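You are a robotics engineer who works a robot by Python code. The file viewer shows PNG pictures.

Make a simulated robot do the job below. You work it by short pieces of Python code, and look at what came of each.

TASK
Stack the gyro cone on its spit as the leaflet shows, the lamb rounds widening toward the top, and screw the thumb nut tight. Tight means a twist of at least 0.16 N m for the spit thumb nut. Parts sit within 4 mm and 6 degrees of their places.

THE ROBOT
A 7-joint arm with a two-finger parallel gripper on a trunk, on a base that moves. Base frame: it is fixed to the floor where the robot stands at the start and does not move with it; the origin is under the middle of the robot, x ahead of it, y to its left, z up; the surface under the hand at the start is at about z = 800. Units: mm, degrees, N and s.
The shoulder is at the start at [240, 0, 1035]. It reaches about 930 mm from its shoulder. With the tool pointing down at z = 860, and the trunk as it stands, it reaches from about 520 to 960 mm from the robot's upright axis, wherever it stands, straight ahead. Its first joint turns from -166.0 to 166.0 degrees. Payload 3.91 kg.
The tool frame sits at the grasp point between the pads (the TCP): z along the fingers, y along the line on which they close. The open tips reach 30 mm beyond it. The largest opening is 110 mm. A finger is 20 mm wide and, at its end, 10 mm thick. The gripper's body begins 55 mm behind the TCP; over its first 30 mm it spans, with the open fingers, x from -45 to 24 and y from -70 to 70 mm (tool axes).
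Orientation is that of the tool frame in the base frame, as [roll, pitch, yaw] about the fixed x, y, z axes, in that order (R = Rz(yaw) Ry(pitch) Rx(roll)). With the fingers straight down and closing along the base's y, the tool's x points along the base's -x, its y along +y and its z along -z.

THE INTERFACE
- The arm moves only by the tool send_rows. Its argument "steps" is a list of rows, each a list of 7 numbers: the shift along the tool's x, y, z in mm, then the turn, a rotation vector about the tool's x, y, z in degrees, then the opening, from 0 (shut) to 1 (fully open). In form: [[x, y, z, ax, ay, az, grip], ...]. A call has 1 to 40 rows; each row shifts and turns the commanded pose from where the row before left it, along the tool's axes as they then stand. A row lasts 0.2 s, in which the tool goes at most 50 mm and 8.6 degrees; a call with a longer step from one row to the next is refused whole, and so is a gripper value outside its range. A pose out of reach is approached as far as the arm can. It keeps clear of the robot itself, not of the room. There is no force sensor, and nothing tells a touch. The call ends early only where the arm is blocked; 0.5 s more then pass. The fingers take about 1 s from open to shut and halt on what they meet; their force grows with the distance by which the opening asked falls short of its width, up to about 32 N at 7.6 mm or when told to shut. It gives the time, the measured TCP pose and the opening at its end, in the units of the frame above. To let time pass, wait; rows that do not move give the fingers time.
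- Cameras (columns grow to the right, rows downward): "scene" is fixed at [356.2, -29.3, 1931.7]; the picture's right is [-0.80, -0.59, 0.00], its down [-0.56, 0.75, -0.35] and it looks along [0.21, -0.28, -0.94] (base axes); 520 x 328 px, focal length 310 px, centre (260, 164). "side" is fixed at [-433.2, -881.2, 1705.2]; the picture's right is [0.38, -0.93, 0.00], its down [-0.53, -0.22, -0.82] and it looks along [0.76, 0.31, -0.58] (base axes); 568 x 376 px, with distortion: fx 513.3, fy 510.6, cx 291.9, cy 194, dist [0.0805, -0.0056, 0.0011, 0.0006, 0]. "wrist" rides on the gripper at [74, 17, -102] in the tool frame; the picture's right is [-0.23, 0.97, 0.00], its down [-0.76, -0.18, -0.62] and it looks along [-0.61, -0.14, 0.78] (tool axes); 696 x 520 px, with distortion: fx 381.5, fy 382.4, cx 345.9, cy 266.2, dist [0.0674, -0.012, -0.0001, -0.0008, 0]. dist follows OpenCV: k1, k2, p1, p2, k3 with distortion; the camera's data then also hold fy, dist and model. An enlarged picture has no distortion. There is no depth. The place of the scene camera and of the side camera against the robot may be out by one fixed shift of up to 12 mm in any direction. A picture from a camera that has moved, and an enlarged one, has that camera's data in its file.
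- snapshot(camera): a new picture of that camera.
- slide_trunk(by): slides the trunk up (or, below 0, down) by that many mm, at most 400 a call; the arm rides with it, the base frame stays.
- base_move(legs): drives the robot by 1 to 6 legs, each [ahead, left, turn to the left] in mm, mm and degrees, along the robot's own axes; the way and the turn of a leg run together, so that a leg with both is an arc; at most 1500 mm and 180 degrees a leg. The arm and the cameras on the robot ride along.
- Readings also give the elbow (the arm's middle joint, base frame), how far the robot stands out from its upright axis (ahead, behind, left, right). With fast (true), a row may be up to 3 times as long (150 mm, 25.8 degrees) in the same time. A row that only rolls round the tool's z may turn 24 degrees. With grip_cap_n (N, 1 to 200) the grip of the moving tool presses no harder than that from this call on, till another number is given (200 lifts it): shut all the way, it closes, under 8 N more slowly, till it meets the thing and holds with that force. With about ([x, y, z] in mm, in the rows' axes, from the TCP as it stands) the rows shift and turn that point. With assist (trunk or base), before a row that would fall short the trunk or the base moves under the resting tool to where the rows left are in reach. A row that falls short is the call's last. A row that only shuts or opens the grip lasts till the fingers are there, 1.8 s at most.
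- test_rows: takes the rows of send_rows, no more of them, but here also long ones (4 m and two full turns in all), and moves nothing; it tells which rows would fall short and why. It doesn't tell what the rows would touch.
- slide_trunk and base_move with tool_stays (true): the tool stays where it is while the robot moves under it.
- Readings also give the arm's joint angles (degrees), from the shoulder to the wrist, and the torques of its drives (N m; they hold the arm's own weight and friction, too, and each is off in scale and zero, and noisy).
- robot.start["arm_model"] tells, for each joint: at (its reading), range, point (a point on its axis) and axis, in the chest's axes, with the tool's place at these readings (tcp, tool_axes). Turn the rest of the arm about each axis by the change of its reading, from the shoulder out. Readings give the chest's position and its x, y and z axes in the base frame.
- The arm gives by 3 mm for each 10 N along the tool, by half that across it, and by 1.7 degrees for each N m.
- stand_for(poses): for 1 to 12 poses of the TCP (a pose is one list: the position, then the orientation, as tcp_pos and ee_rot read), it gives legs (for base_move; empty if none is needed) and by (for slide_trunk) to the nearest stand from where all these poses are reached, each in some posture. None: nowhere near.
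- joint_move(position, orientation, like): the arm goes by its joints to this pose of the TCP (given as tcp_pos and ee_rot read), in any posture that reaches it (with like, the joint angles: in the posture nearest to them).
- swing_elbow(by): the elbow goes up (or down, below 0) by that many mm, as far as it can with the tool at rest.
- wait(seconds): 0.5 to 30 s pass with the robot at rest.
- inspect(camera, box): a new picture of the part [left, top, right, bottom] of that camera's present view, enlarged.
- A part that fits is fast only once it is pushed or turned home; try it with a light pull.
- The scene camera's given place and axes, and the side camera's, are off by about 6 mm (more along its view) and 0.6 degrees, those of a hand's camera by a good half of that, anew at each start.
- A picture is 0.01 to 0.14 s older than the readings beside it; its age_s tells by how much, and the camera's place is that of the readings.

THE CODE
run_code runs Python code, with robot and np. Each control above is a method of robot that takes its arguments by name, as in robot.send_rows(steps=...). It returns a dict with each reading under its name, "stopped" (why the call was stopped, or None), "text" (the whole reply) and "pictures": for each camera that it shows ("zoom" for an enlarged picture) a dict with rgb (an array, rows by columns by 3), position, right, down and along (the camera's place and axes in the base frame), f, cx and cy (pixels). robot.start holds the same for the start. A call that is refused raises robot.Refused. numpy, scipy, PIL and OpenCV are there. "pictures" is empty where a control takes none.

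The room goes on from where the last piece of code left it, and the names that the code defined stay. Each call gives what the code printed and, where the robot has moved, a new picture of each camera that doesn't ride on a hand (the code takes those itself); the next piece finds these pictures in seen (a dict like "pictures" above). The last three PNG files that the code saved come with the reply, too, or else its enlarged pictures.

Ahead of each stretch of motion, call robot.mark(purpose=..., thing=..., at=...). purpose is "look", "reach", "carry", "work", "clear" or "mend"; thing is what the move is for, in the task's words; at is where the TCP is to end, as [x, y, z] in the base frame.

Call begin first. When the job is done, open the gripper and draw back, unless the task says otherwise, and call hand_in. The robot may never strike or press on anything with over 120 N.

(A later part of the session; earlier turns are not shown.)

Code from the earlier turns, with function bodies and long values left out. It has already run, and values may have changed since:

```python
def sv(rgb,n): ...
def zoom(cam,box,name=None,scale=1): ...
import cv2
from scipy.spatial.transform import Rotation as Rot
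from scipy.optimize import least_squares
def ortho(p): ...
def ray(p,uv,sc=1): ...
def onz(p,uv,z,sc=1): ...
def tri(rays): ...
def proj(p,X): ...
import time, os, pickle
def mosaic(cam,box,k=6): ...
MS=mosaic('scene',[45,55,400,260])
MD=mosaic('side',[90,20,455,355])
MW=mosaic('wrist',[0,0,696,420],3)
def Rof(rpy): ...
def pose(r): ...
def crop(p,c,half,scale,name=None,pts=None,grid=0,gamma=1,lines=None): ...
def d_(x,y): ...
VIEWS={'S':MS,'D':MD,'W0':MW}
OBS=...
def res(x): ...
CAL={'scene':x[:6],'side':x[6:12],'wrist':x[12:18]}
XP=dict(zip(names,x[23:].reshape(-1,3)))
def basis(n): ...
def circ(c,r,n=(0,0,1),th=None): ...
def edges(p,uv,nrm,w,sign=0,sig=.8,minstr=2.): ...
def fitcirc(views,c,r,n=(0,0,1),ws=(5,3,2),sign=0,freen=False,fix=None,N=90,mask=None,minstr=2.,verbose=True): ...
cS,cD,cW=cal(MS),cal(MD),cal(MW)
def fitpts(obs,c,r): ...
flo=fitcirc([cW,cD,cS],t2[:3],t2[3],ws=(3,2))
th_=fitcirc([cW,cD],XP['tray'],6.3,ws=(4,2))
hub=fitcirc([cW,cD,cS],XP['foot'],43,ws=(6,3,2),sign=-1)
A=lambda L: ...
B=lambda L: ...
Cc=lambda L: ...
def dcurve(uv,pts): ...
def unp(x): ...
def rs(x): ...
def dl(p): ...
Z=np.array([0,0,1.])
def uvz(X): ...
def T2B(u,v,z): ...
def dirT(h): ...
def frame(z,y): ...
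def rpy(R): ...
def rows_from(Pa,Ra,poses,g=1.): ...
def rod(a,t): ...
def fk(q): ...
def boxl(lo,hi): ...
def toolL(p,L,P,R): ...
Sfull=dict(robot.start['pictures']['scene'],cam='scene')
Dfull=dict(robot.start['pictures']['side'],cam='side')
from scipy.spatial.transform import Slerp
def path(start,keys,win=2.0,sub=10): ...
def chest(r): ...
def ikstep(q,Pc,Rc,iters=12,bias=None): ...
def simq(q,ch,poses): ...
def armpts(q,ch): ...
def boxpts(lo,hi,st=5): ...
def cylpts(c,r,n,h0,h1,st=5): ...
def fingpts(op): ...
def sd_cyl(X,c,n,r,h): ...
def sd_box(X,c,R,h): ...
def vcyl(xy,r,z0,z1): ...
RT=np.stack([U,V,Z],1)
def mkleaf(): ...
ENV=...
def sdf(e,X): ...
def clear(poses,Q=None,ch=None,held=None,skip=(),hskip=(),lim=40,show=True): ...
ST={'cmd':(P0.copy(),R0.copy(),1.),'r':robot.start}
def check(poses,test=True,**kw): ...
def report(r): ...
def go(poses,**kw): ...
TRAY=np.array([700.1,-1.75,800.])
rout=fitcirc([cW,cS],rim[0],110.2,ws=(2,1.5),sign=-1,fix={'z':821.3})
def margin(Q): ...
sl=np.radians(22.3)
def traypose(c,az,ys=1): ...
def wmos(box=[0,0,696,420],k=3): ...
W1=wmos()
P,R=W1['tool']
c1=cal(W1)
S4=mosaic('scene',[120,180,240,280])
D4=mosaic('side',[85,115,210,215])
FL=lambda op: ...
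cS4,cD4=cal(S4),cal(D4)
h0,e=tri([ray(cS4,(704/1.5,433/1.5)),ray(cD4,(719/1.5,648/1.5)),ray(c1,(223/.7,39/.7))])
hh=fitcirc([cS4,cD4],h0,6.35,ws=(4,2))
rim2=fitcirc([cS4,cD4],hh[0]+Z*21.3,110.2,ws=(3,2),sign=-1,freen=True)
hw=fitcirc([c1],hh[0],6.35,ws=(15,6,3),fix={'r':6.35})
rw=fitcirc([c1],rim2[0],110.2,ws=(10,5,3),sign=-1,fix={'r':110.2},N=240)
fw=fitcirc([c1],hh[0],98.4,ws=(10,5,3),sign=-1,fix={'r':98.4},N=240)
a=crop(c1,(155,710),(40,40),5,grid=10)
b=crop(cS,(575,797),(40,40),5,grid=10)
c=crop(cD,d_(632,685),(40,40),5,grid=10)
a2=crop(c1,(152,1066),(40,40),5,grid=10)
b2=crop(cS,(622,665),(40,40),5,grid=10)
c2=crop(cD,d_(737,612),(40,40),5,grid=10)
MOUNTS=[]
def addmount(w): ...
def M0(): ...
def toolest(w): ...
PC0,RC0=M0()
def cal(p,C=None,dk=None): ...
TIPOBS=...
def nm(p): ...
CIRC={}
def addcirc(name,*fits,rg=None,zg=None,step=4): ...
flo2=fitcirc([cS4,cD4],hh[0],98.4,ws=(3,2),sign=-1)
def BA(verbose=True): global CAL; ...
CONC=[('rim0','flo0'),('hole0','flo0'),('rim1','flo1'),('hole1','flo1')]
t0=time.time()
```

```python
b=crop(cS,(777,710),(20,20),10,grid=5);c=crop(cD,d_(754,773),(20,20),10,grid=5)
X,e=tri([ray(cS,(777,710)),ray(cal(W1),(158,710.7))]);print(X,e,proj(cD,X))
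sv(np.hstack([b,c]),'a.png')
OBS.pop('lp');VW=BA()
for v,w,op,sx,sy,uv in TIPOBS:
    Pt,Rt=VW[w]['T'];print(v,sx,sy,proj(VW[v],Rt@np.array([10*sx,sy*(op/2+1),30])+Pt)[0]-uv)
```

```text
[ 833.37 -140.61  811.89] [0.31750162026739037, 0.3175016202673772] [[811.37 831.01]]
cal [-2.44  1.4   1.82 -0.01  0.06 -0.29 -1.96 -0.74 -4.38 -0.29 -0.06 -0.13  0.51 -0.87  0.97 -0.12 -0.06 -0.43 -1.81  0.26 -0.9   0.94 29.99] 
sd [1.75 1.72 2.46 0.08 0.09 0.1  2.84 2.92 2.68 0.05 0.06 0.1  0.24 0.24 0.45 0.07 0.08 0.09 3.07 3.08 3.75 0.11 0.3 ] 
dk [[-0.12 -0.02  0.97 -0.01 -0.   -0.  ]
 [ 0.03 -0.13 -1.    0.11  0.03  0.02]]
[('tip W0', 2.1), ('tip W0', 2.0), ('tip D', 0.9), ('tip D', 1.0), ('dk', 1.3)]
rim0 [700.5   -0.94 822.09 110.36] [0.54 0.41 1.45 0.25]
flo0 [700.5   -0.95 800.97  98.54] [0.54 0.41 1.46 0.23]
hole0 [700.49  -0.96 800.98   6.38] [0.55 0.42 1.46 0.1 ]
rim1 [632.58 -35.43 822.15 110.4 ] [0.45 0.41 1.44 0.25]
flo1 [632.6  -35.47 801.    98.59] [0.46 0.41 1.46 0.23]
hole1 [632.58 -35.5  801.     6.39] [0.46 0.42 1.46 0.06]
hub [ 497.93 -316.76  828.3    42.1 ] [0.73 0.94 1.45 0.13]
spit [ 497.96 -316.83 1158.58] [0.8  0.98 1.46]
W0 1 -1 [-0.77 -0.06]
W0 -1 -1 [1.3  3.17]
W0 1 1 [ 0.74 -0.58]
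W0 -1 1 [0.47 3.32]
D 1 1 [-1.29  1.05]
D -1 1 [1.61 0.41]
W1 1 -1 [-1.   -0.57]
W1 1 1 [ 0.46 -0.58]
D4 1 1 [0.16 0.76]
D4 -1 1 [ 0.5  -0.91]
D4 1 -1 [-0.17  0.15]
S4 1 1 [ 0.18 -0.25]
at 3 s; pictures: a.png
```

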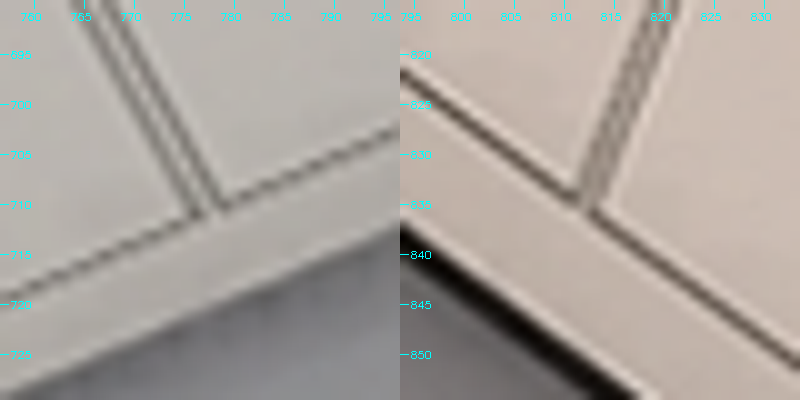

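```python
OBS['lp']={'W1':(158,710.7),'S':(777.7,710.6),'D':(812.4,835.3)};XP['lp']=X
TIPOBS=[t for t in TIPOBS if not(t[0]=='W0' and t[3]==-1)]
VW=BA()
c1=cal(W1)
rw=fitcirc([c1],CIRC['rim1']['c'],110.3,ws=(10,5,3),sign=-1,fix={'r':110.3},N=240)
fw=fitcirc([c1],CIRC['flo1']['c'],98.5,ws=(10,5,3),sign=-1,fix={'r':98.5},N=240)
cc=CIRC['hole1']['c'];w=VW['W1']
crop(w,(318,60),(70,60),6,'a.png',lines=[proj(w,circ(cc-Z*d,6.38)) for d in(0,2,3)])
print(W1['te'][0]-W1['tool'][0],ST['cmd'][0]-W1['te'][0])
```

```text
cal [-2.15  1.54  1.14 -0.    0.06 -0.3  -1.44 -0.35 -5.75 -0.26 -0.09 -0.13  0.59 -1.02  1.12 -0.16 -0.1  -0.43 -1.47  0.48 -1.55  0.89 29.97] 
sd [1.73 1.71 2.4  0.08 0.08 0.1  2.79 2.9  2.61 0.05 0.06 0.1  0.24 0.23 0.46 0.07 0.08 0.09 3.05 3.06 3.86 0.1  0.3 ] 
dk [[-0.08 -0.02  0.91 -0.03 -0.   -0.01]
 [ 0.06 -0.03 -0.77  0.06  0.02  0.02]]
[('tip D', 0.9), ('tip D', 1.1), ('dk', 1.0)]
rim0 [700.51  -0.82 822.33 110.29] [0.54 0.4  1.18 0.25]
flo0 [700.52  -0.82 801.23  98.48] [0.54 0.4  1.2  0.22]
hole0 [700.51  -0.83 801.24   6.37] [0.55 0.42 1.2  0.1 ]
rim1 [632.64 -35.3  822.39 110.32] [0.45 0.4  1.17 0.25]
flo1 [632.66 -35.33 801.26  98.52] [0.46 0.4  1.19 0.23]
hole1 [632.64 -35.36 801.26   6.39] [0.46 0.41 1.2  0.06]
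hub [ 498.1  -316.4   828.3    42.06] [0.73 0.92 1.21 0.12]
spit [ 498.13 -316.51 1158.24] [0.8  0.96 1.29]
c [632.12 -35.11 823.68] r 110.30 n  pts [104] med 0.20
c [632.13 -35.07 802.62] r 98.50 n  pts [101] med 0.17
[ 0.    0.2  -0.09] [ 0.9  -0.82  0.8 ]
at 3 s; pictures: a.png
```

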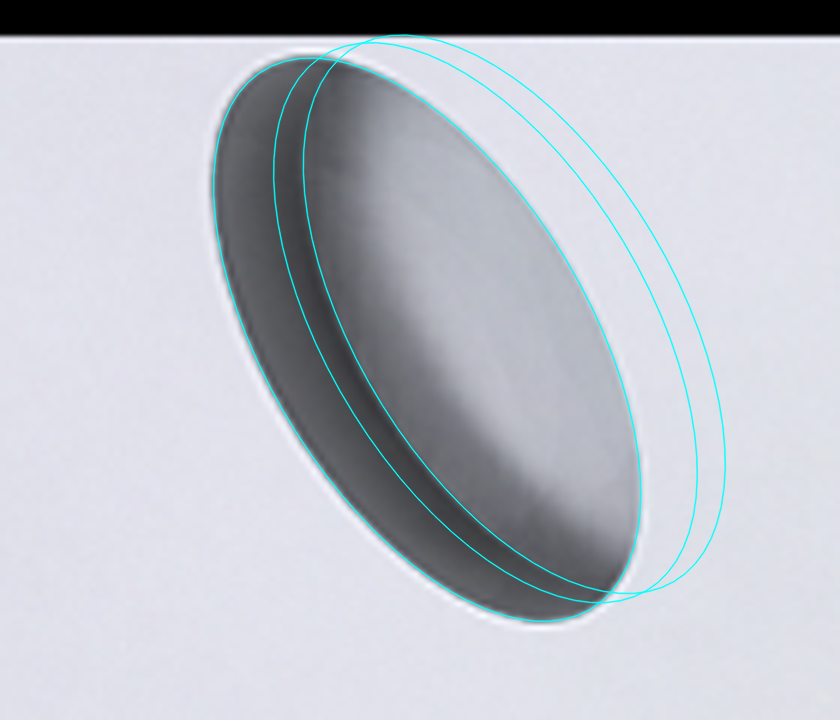

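```python
TRAY=np.array([632.3,-35.2,802.5]);SP=np.array([498.1,-316.5,1158.5]);ENV['spit']=vcyl(SP,5,800,SP[2]);ENV['table']=('b',T2B(770,0,399.7),RT,np.array([361,2000,400]))
def traypose(c,az,h=5.5):
    rad=dirT(az);R=frame(-rad*np.sin(sl)-Z*np.cos(sl),rad);tip=c+rad*(108.75-(21.1-h)*np.tan(sl))+Z*h;return tip-R[:,2]*30,R
P1,R1=traypose(TRAY,150,4.5);off=ST['cmd'][0]-W1['te'][0];P1c=P1+off*.7
ps=path(ST['cmd'],[(P1c-R1[:,2]*36,R1,11/110,28,6),(P1c-R1[:,2]*25,R1,11/110,12,6)]);Q=check(ps);clear([(P1,R1,.1)])
robot.mark(purpose='reach',thing='drip tray',at=P1.round(0).tolist())
r=go(ps)
W2=wmos();addmount(W2);c2=cal(W2);P,R=c2['T']
rw=fitcirc([c2],TRAY+Z*21.1,110.3,ws=(10,5,3),sign=-1,fix={'r':110.3},N=240)
fw=fitcirc([c2],TRAY,98.5,ws=(10,5,3),sign=-1,fix={'r':98.5},N=240)
crop(c2,(1028,623),(1028,623),.6,'a.png',lines=[proj(c2,circ(TRAY+Z*21.1,110.3)),proj(c2,circ(TRAY,98.5)),proj(c2,circ(TRAY,6.35))]+toolL(c2,FL(11),P,R),grid=200)
print(MOUNTS[-1][0],P-ST['cmd'][0])
```

```text
rows 6 max 22.3 mm 1.7 deg ik err 0.1 q end [-91.  80.  83. 133.  83.  82. 117.] elbow [-10. 447. 974.]
  clear: fing-table 25@5
  test: every row is in reach
  clear: fing-table 1@0
t 4.8 stopped None uvz [409.82 427.35 859.  ] err [-0.78 -0.97  0.55] [ 0.17 -0.1  -0.  ] open 10.4 
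  q [-90.8, 79.8, 83.0, 132.9, 82.8, 82.1, 117.1] elbow [ -9. 448. 974.] chest [139.9, 0.1, 1033.9] 
  tau [0.08, 13.05, -7.81, 0.18, -0.27, -0.45, -0.01]
c [632.31 -35.06 823.88] r 110.30 n  pts [133] med 0.17
c [632.38 -35.11 802.74] r 98.50 n  pts [133] med 0.15
[  73.43   17.9  -103.27] [-0.83 -0.29  0.87]
at 5 s; pictures: scene, side, a.png
```

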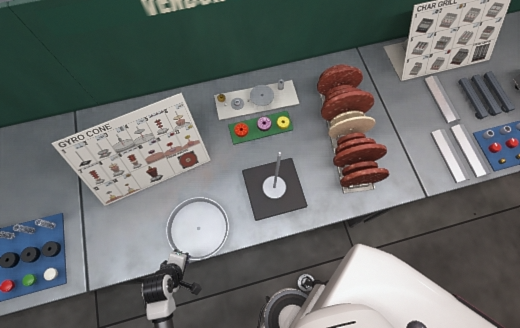

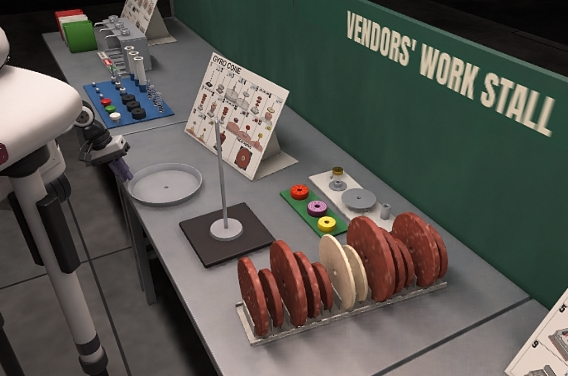

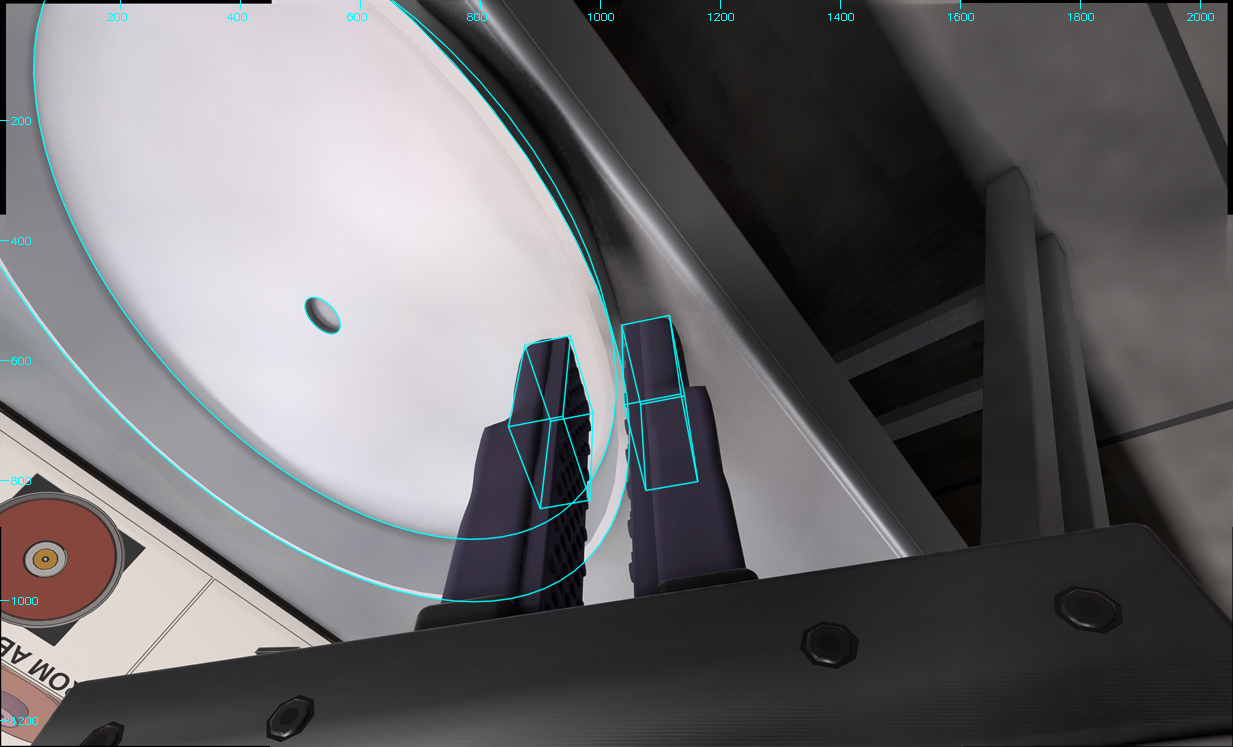

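```python
P1,R1=traypose(np.array([632.35,-35.1,802.7]),150,4.5);P1c=P1+[.85,-.1,.1]
ps=path(ST['cmd'],[(P1c,R1,11/110,9,6)],win=1.5);ps+=[(P1c,R1,11/110),(P1c,R1,0.)]
r=go(ps)
robot.mark(purpose='carry',thing='drip tray',at=(traypose(np.r_[SP[:2],832],100)[0]).round(0).tolist())
r=go(path(ST['cmd'],[(P1c+Z*18,R1,0.,8,6)],win=1.5))
def fixed(X,half,k=6,cams=('scene','side')):
    out=[]
    for cam in cams:
        full=cal(Sfull if cam=='scene' else Dfull);uv=proj(full,X)[0];s=full['f']/((X-full['position'])@full['along'])*half
        out.append(cal(mosaic(cam,[uv[0]-s,uv[1]-s,uv[0]+s,uv[1]+s],k)))
    return out
def show(views,name,lines=None,H=600,gamma=.8,c=None,half=None):
    ims=[]
    for p in views:
        h,w=p['rgb'].shape[:2];cc,hf=(w//2,h//2),(w//2,h//2)
        if c is not None: cc=proj(p,c)[0];s=int(p['f']/((c-p['position'])@p['along'])*half);hf=(s,s)
        im=crop(p,cc,hf,H/(2*hf[1]),lines=[proj(p,l) for l in lines] if lines else None,gamma=gamma);ims.append(cv2.resize(im,(im.shape[1],H)))
    sv(np.hstack(ims),name)
vs=fixed(TRAY+Z*25,125);show(vs,'a.png',[circ(TRAY+Z*39.3,110.3),circ(TRAY+Z*18.2,6.4)],H=520)
```

```text
t 6.9 stopped None uvz [418.41 422.69 835.  ] err [-0.27 -1.51 -0.06] [0.46 0.2  0.  ] open 2.5 
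  q [-89.9, 78.6, 86.7, 133.0, 86.8, 80.4, 116.4] elbow [ -7. 451. 965.] chest [140.0, 0.0, 1033.9] 
  tau [0.23, 12.87, -7.96, 0.6, -0.32, -0.53, -0.07]
t 8.2 stopped None uvz [419.21 424.73 853.  ] err [ 0.53  0.54 -0.06] [ 0.05  0.09 -0.1 ] open 2.5 
  q [-89.5, 79.7, 84.0, 132.7, 83.9, 81.4, 116.1] elbow [ -5. 451. 976.] chest [140.1, 0.1, 1033.9] 
  tau [-0.21, 12.5, -9.9, 0.3, -0.45, -1.17, -0.01]
at 8 s; pictures: scene, side, a.png
```

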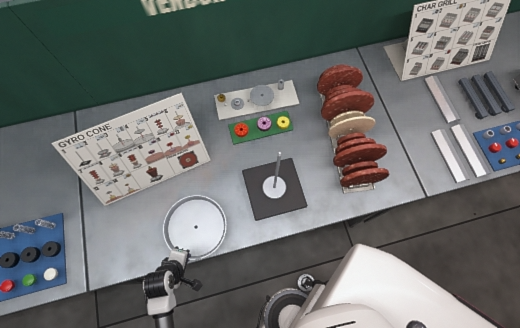

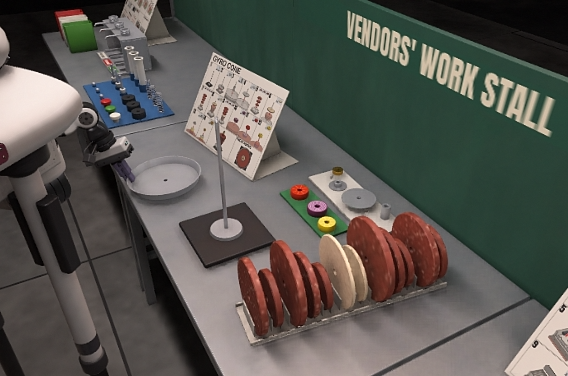

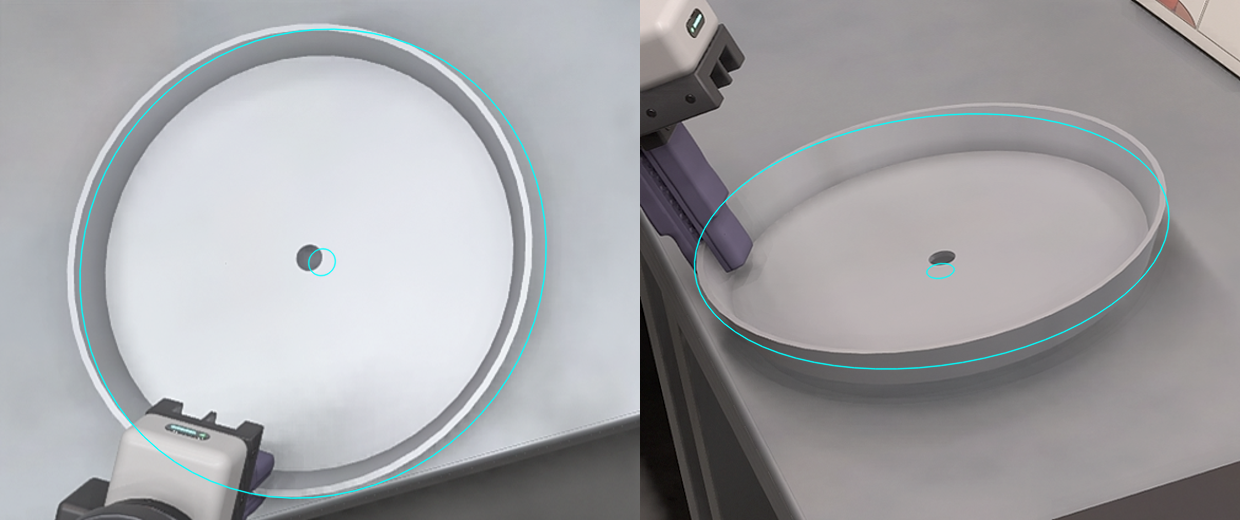

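```python
def pix(p,X,Y,H,x0=0):
    s=H/(2*(p['rgb'].shape[0]//2));return ((X-x0+.5)/s-.5,(Y+.5)/s-.5)
h0,e=tri([ray(vs[0],pix(vs[0],309,257,520)),ray(vs[1],pix(vs[1],942,257,520,640))]);print(h0,e)
hh=fitcirc(vs,h0,6.38,ws=(4,2))
rr=fitcirc(vs,hh[0]+Z*21,110.3,ws=(12,8,4,2),sign=-1,freen=True)
ff=fitcirc(vs,hh[0],98.5,n=rr[2],ws=(4,2),sign=-1,freen=True)
W3=wmos();addmount(W3);c3=cal(W3);P,R=c3['T']
fw=fitcirc([c3],ff[0],98.5,n=ff[2],ws=(12,5,3),sign=-1,fix={'r':98.5},N=240,freen=True)
hw=fitcirc([c3],hh[0],6.38,n=ff[2],ws=(12,5,3),fix={'r':6.38})
print('in tool: fixed',R.T@(hh[0]-P),R.T@ff[2],'wrist',R.T@(fw[0]-P),R.T@(hw[0]-P),R.T@fw[2], 'tilt',np.degrees(np.arccos(ff[2][2])))
print(MOUNTS[-1][0],P-ST['cmd'][0])
crop(c3,(1028,623),(1028,623),.6,'a.png',lines=[proj(c3,circ(rr[0],110.3,rr[2])),proj(c3,circ(ff[0],98.5,ff[2])),proj(c3,circ(hh[0],6.35,ff[2]))],grid=200)
```

```text
[637.66 -33.37 824.66] [0.03178528201162281, 0.03178528201175298]
c [637.52 -33.27 824.45] r 6.24 n  pts [90, 90] med 0.09
c [637.25 -32.17 845.52] r 110.33 n [-0.013, 0.053, 0.999] pts [81, 85] med 0.09
c [637.58 -33.27 824.17] r 98.56 n [-0.014, 0.053, 0.999] pts [84, 45] med 0.09
c [636.92 -34.24 826.1 ] r 98.50 n [-0.022, 0.048, 0.999] pts [91] med 0.21
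c [638.57 -33.2  825.82] r 6.38 n  pts [90] med 0.03
in tool: fixed [ -4.26 -93.43  68.67] [-0.01 -0.33 -0.94] wrist [ -3.36 -94.69  67.4 ] [ -5.27 -94.24  67.53] [ 0.   -0.33 -0.94] tilt 3.1360754263981754
[  74.48   17.75 -101.53] [ 0.82 -0.36 -0.35]
at 8 s; pictures: a.png
```

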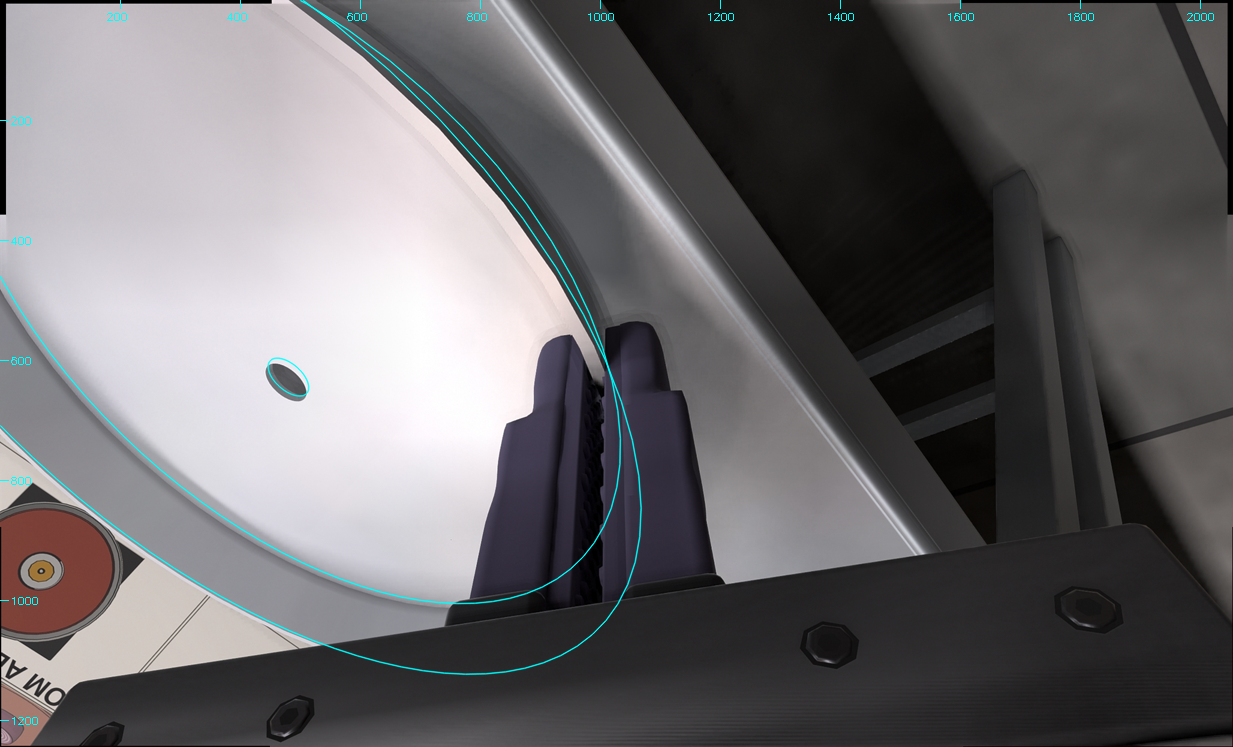

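```python
def inhand(X,n): 
    P,R,_=ST['cmd'];return R.T@(X-P),R.T@n
def levelpose(hand,X,Rnom):
    """tool pose near Rnom that puts the held point at X with the held axis upright"""
    n=Rnom@hand[1];ax=np.cross(n,Z);s=np.linalg.norm(ax);Rn=(Rot.from_rotvec(ax/s*np.arctan2(s,n@Z)).as_matrix() if s>1e-9 else np.eye(3))@Rnom
    return X-Rn@hand[0],Rn
HAND=inhand(hh[0],ff[2])
HELD=np.vstack([cylpts(HAND[0],r_,HAND[1],h_,h_+.1) for r_,h_ in[(110.3,21),(105,9),(100,-3),(70,-3),(40,-3),(15,-3)]])
def trunk(by,**kw):
    c0=ST['r']['chest position'][2];r=robot.slide_trunk(by=by,**kw);dz=r['chest position'][2]-c0
    if not kw.get('tool_stays'): ST['cmd']=(ST['cmd'][0]+Z*dz,)+tuple(ST['cmd'][1:])
    ST['r']=r;report(r);return r
r=trunk(120)
Ph,Rh=levelpose(HAND,SP+Z*12,traypose(SP,105)[1]);Pc_,Rc_,_=ST['cmd']
mid=Pc_+(Ph-Pc_)*[.35,.35,1]+Z*14;Rm=Slerp([0,1],Rot.from_matrix([Rc_,Rh]))(.6).as_matrix()
ps=path(ST['cmd'],[(mid,Rm,0,36,5),(Ph+Z*12,Rh,0,32,5),(Ph,Rh,0,10,5)],win=3);Q=check(ps,held=HELD)
low=[(Ph-Z*d,Rh,0) for d in np.linspace(0,339,10)];print(robot.test_rows(steps=rows_from(*ST['cmd'][:2],ps+low))['text'])
Q2,E2=simq(Q[-1],chest(ST['r']),low);clear(low,Q2,chest(ST['r']));print(Q2.round(0))
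```

```text
t 10.6 stopped None uvz [416.99 423.98 972.4 ] err [-1.69 -0.21 -2.36] [ 0.1   0.17 -0.1 ] open 2.5 
  q [-89.5, 79.6, 84.2, 132.9, 84.0, 81.3, 116.1] elbow [  -5.  452. 1094.] chest [141.1, 0.4, 1155.6] 
  tau [0.05, 13.0, -9.98, 0.21, -0.56, -0.98, -0.07]
rows 18 max 34.5 mm 3.5 deg ik err 0.0 q end [-40. 110.  61. 118.  50.  87. 116.] elbow [ 283.  472. 1292.]
  clear: held-spit 13@17
  test: every row is in reach
every row is in reach
  clear: fing-spitbase 18@9, fing-table 35@9
[[-40. 110.  61. 118.  50.  87. 116.]
 [-41. 107.  65. 122.  54.  84. 116.]
 [-41. 105.  69. 125.  58.  80. 116.]
 [-42. 103.  74. 128.  62.  77. 115.]
 [-42. 101.  79. 130.  67.  74. 115.]
 [-42.  99.  84. 131.  72.  71. 115.]
 [-41.  97.  90. 132.  77.  68. 115.]
 [-41.  94.  95. 132.  83.  65. 115.]
 [-40.  92. 101. 131.  88.  63. 114.]
 [-39.  89. 106. 130.  94.  60. 115.]]
at 11 s; pictures: scene, side
```

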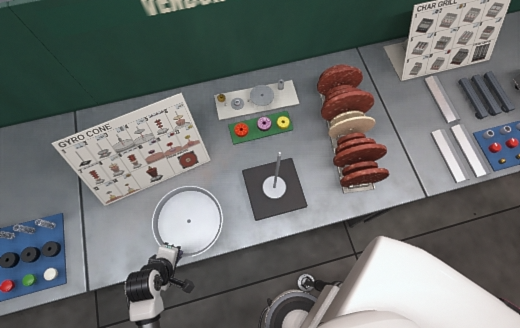

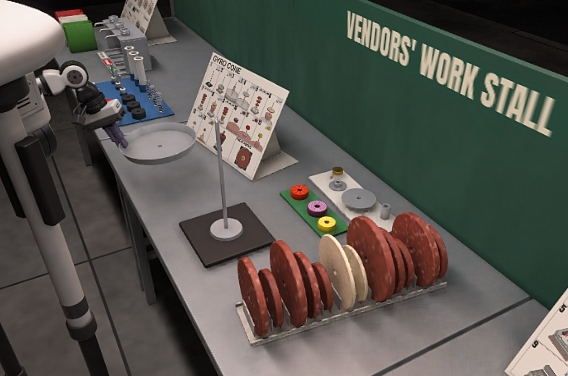

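```python
ST['cmd']=(ST['cmd'][0]-Z*1.7,)+tuple(ST['cmd'][1:])
ps=path(ST['cmd'],[(mid,Rm,0,36,5),(Ph+Z*12,Rh,0,32,5),(Ph,Rh,0,10,5)],win=3)
r=go(ps)
sptop=fitcirc([cal(MS)],XP['spit_top'],3.0,ws=(3,2),sign=-1,fix={'z':XP['spit_top'][2]});print(XP['spit_top'])
vs=fixed(SP+Z*15,120)
hh=fitcirc(vs,SP+Z*12,6.35,ws=(6,4,2));rr=fitcirc(vs,hh[0]+Z*21.1,110.3,ws=(8,4,2),sign=-1,freen=True)
show(vs,'a.png',[circ(rr[0],110.3,rr[2])],H=520);show(vs,'b.png',[circ(hh[0],6.35),circ(SP,3)],c=SP+Z*10,half=25,H=500)
W4=wmos();addmount(W4);c4=cal(W4);sv(cv2.resize(W4['rgb'],None,fx=.6,fy=.6),'c.png');print(c4['T'][0]-ST['cmd'][0])
```

```text
t 14.9 stopped None uvz [ 554.14  169.95 1204.5 ] err [ 0.99  0.23 -0.68] [-0.03  0.04 -0.19] open 2.5 
  q [-39.7, 108.9, 61.2, 117.8, 50.6, 87.3, 115.9] elbow [ 285.  473. 1289.] chest [139.8, 0.6, 1157.5] 
  tau [-0.29, 12.66, -8.97, -4.96, -0.41, -0.98, -0.11]
c [ 498.06 -316.54 1158.24] r 3.00 n  pts [90] med 0.03
[ 498.13 -316.51 1158.24]
c [ 499.24 -318.82 1171.44] r 6.33 n  pts [90, 81] med 0.09
c [ 499.18 -318.7  1192.5 ] r 110.28 n [-0.003, 0.003, 1.0] pts [82, 59] med 0.12
[ 0.3  -0.9  -0.23]
at 15 s; pictures: scene, side, a.png, b.png, c.png
```

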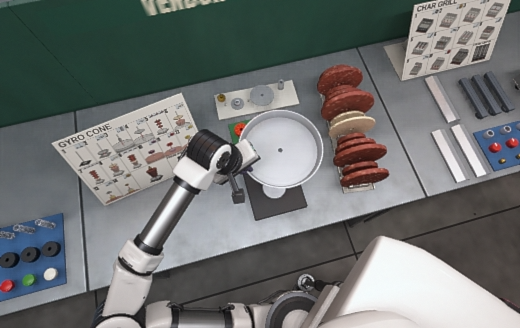

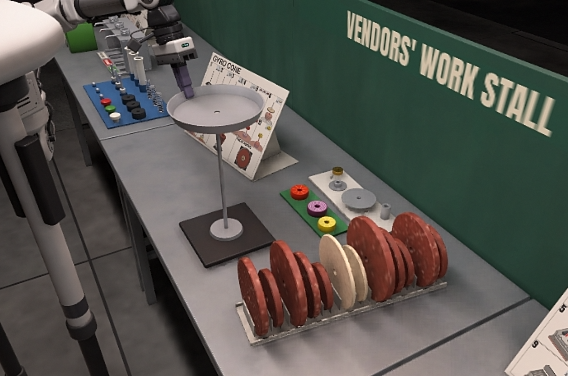

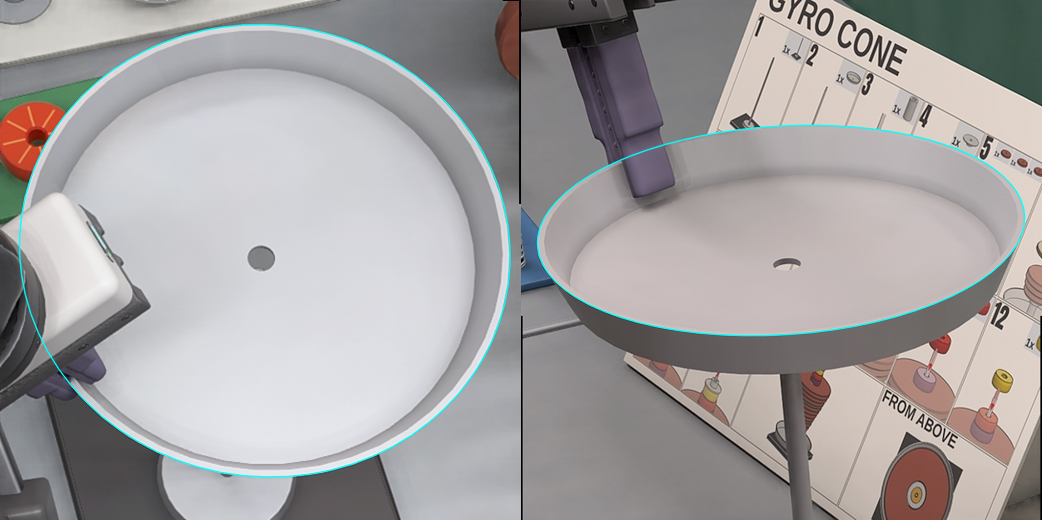

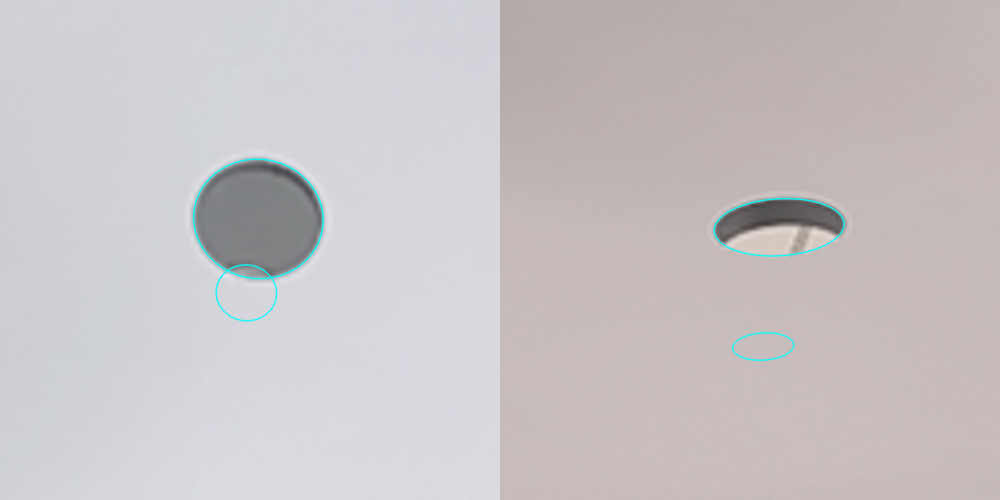

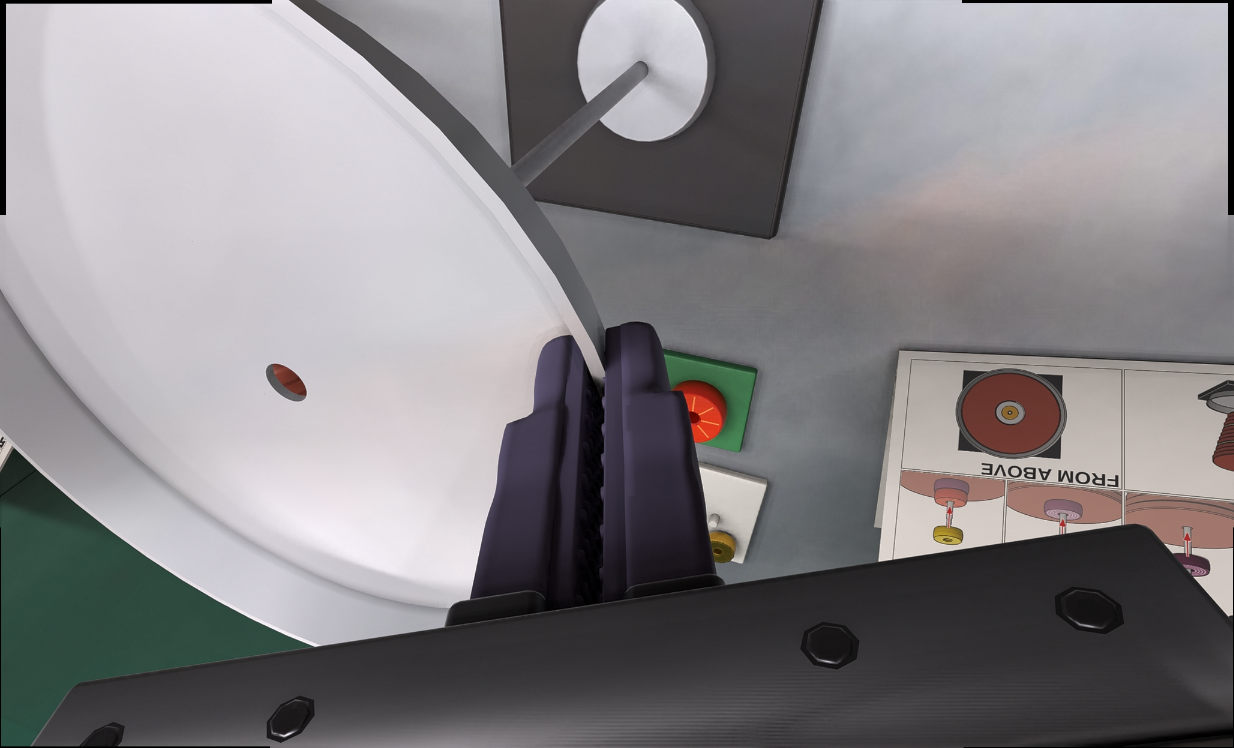

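```python
SP=np.array([498.06,-316.54,1158.24])
Pc_,Rc_,_=ST['cmd'];d=SP-hh[0];d[2]=0
ps=path(ST['cmd'],[(Pc_+d-Z*4,Rc_,0,3,5),(Pc_+d-Z*42,Rc_,0,8,5)],win=1.5)
r=go(ps)
vs=fixed(SP-Z*25,40)
hh2=fitcirc(vs,hh[0]+d-Z*42,6.35,ws=(3,2))
show(vs,'a.png',[circ(hh2[0],6.35),circ(SP,3)],c=SP-Z*18,half=30,H=560)
```

```text
t 16.9 stopped None uvz [ 551.35  169.76 1161.6 ] err [ 0.53 -1.   -1.58] [-0.03  0.04  0.01] open 2.5 
  q [-41.4, 106.9, 65.3, 122.7, 54.0, 83.0, 115.8] elbow [ 279.  479. 1273.] chest [139.7, -0.1, 1157.2] 
  tau [-0.06, 12.01, -9.77, -5.45, -0.46, -0.92, 0.03]
c [ 496.58 -316.22 1129.77] r 6.43 n  pts [82, 70] med 0.11
at 17 s; pictures: scene, side, a.png
```

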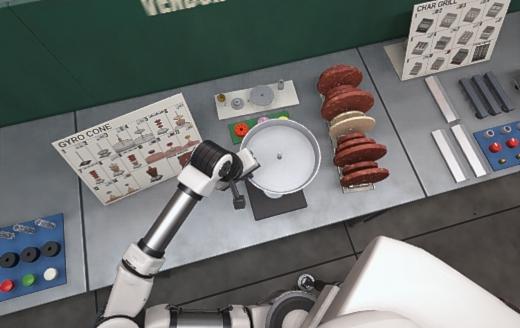

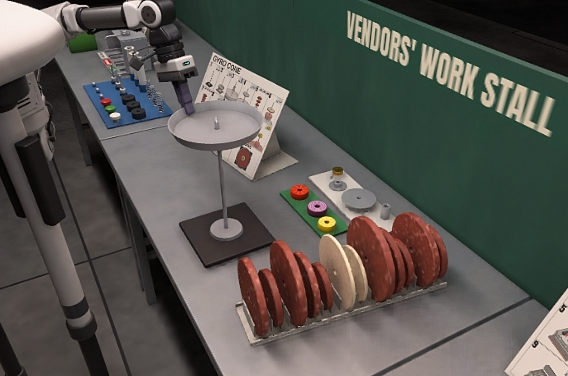

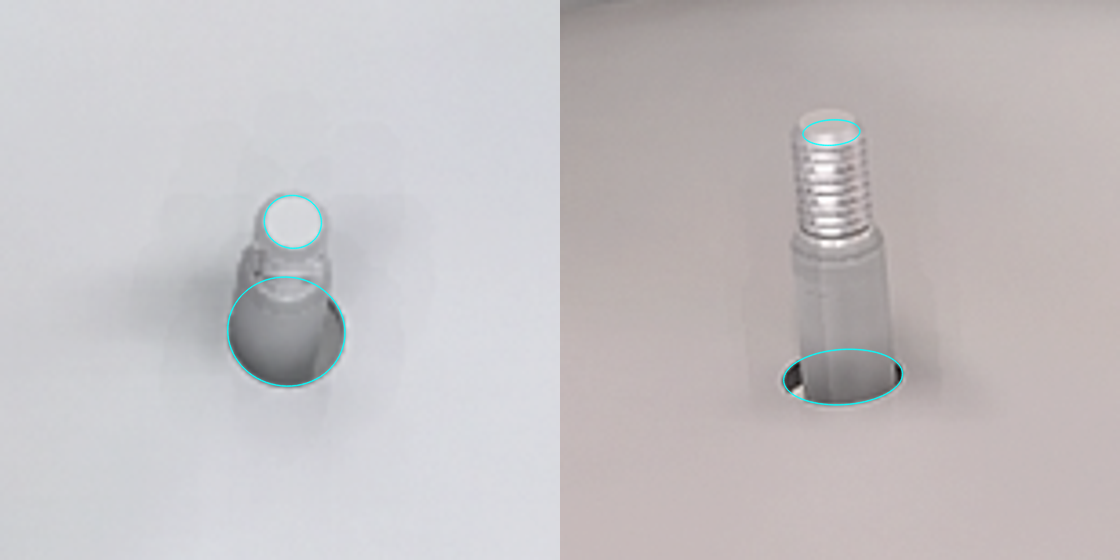

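```python
def spitaxis(views,zs,r=5.,x0=None,w=3,free=True):
    x=np.array([SP[0],SP[1],0,0,r]) if x0 is None else np.array(x0,float)
    def pts(p,x,z,sg):
        c=np.stack([x[0]+x[2]*(z-1150)/300,x[1]+x[3]*(z-1150)/300,z],1);t=np.cross(Z,c-p['position']);t/=np.linalg.norm(t,axis=1)[:,None];return proj(p,c+sg*x[4]*t),proj(p,c)
    for it in range(3):
        data=[]
        for p,zz in zip(views,zs):
            for sg in(-1,1):
                uv,c=pts(p,x,zz,sg);t=uv[-1]-uv[0];t/=np.linalg.norm(t);nr=np.tile([t[1],-t[0]],(len(zz),1));off,ok,_=edges(p,uv,nr,w-it*.5,minstr=3);data.append((p,zz[ok],sg,(uv+off[:,None]*nr)[ok],nr[ok]))
        s=least_squares(lambda y:np.concatenate([np.sum((pts(p,y,z,sg)[0]-e)*nr,1) for p,z,sg,e,nr in data if len(z)]+[y[2:4]*(0 if free else 100)]),x,loss='cauchy',f_scale=.4);x=s.x
    print('axis',x,[len(d[1]) for d in data],np.median(np.abs(s.fun)));return x
cS,cD=cal(MS),cal(MD)
ax_=spitaxis([cS,cD],[np.linspace(850,1135,80)]*2)
ax2=spitaxis(vs,[np.linspace(1134,1141,10)]*2,free=False)
tp=fitcirc(vs,SP+[-.2,.4,1.1],3.0,ws=(2,1.5),minstr=1)
show(vs,'a.png',[circ(tp[0],tp[1]),circ(np.r_[ax_[:2],1144],5)],c=SP-Z*8,half=14,H=560)
```

```text
axis [ 497.88 -316.23   -0.19    0.07    5.  ] [80, 80, 76, 79] 0.1508494253211056
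axis [ 497.79 -316.22   -0.     -0.      5.05] [7, 10, 10, 9] 0.1396962309088331
c [ 497.81 -316.04 1159.49] r 2.89 n  pts [90, 89] med 0.19
at 17 s; pictures: a.png
```

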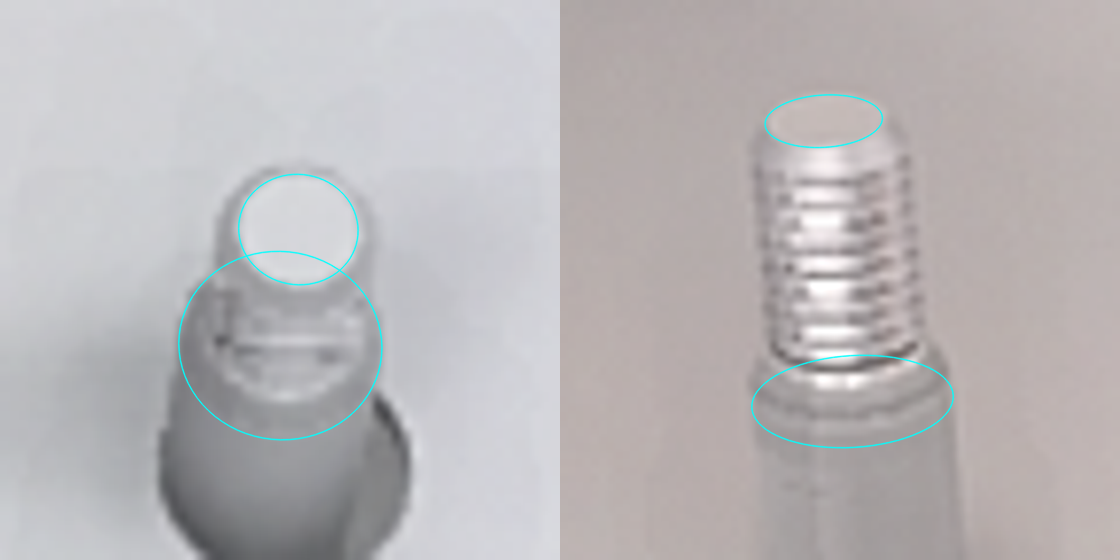

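```python
SP=np.array([497.85,-316.2,1159.5]);ENV['spit']=vcyl(SP,5,800,SP[2])
Pc_,Rc_,_=ST['cmd'];d=np.array([1.0,0,0])
ps=path(ST['cmd'],[(Pc_+d-Z*12,Rc_,0,12,5),(Pc_+d-Z*280,Rc_,0,28,5),(Pc_+d-Z*297.5,Rc_,0,7,5)],win=2)
r=go(ps)
vs=fixed(np.r_[SP[:2],845],125)
hh2=fitcirc(vs,np.r_[SP[:2],832],6.35,ws=(3,2));rr=fitcirc(vs,np.r_[SP[:2],853],110.3,ws=(6,4,2),sign=-1,freen=True)
show(vs,'a.png',[circ(rr[0],110.3,rr[2])],H=560)
```

```text
t 20.4 stopped None uvz [552.02 170.68 865.6 ] err [ 0.42 -0.7  -0.08] [-0.03  0.04  0.01] open 2.5 
  q [-39.7, 89.0, 106.0, 129.9, 93.3, 60.7, 114.9] elbow [ 294.  497. 1138.] chest [139.7, -0.0, 1152.9] 
  tau [-0.71, 12.26, -8.85, 1.51, -0.3, -0.92, 0.04]
c [ 498.23 -316.6   831.99] r 6.33 n  pts [69, 77] med 0.21
c [ 498.33 -316.41  852.98] r 110.38 n [0.003, 0.004, 1.0] pts [82, 85] med 0.11
at 20 s; pictures: scene, side, a.png
```

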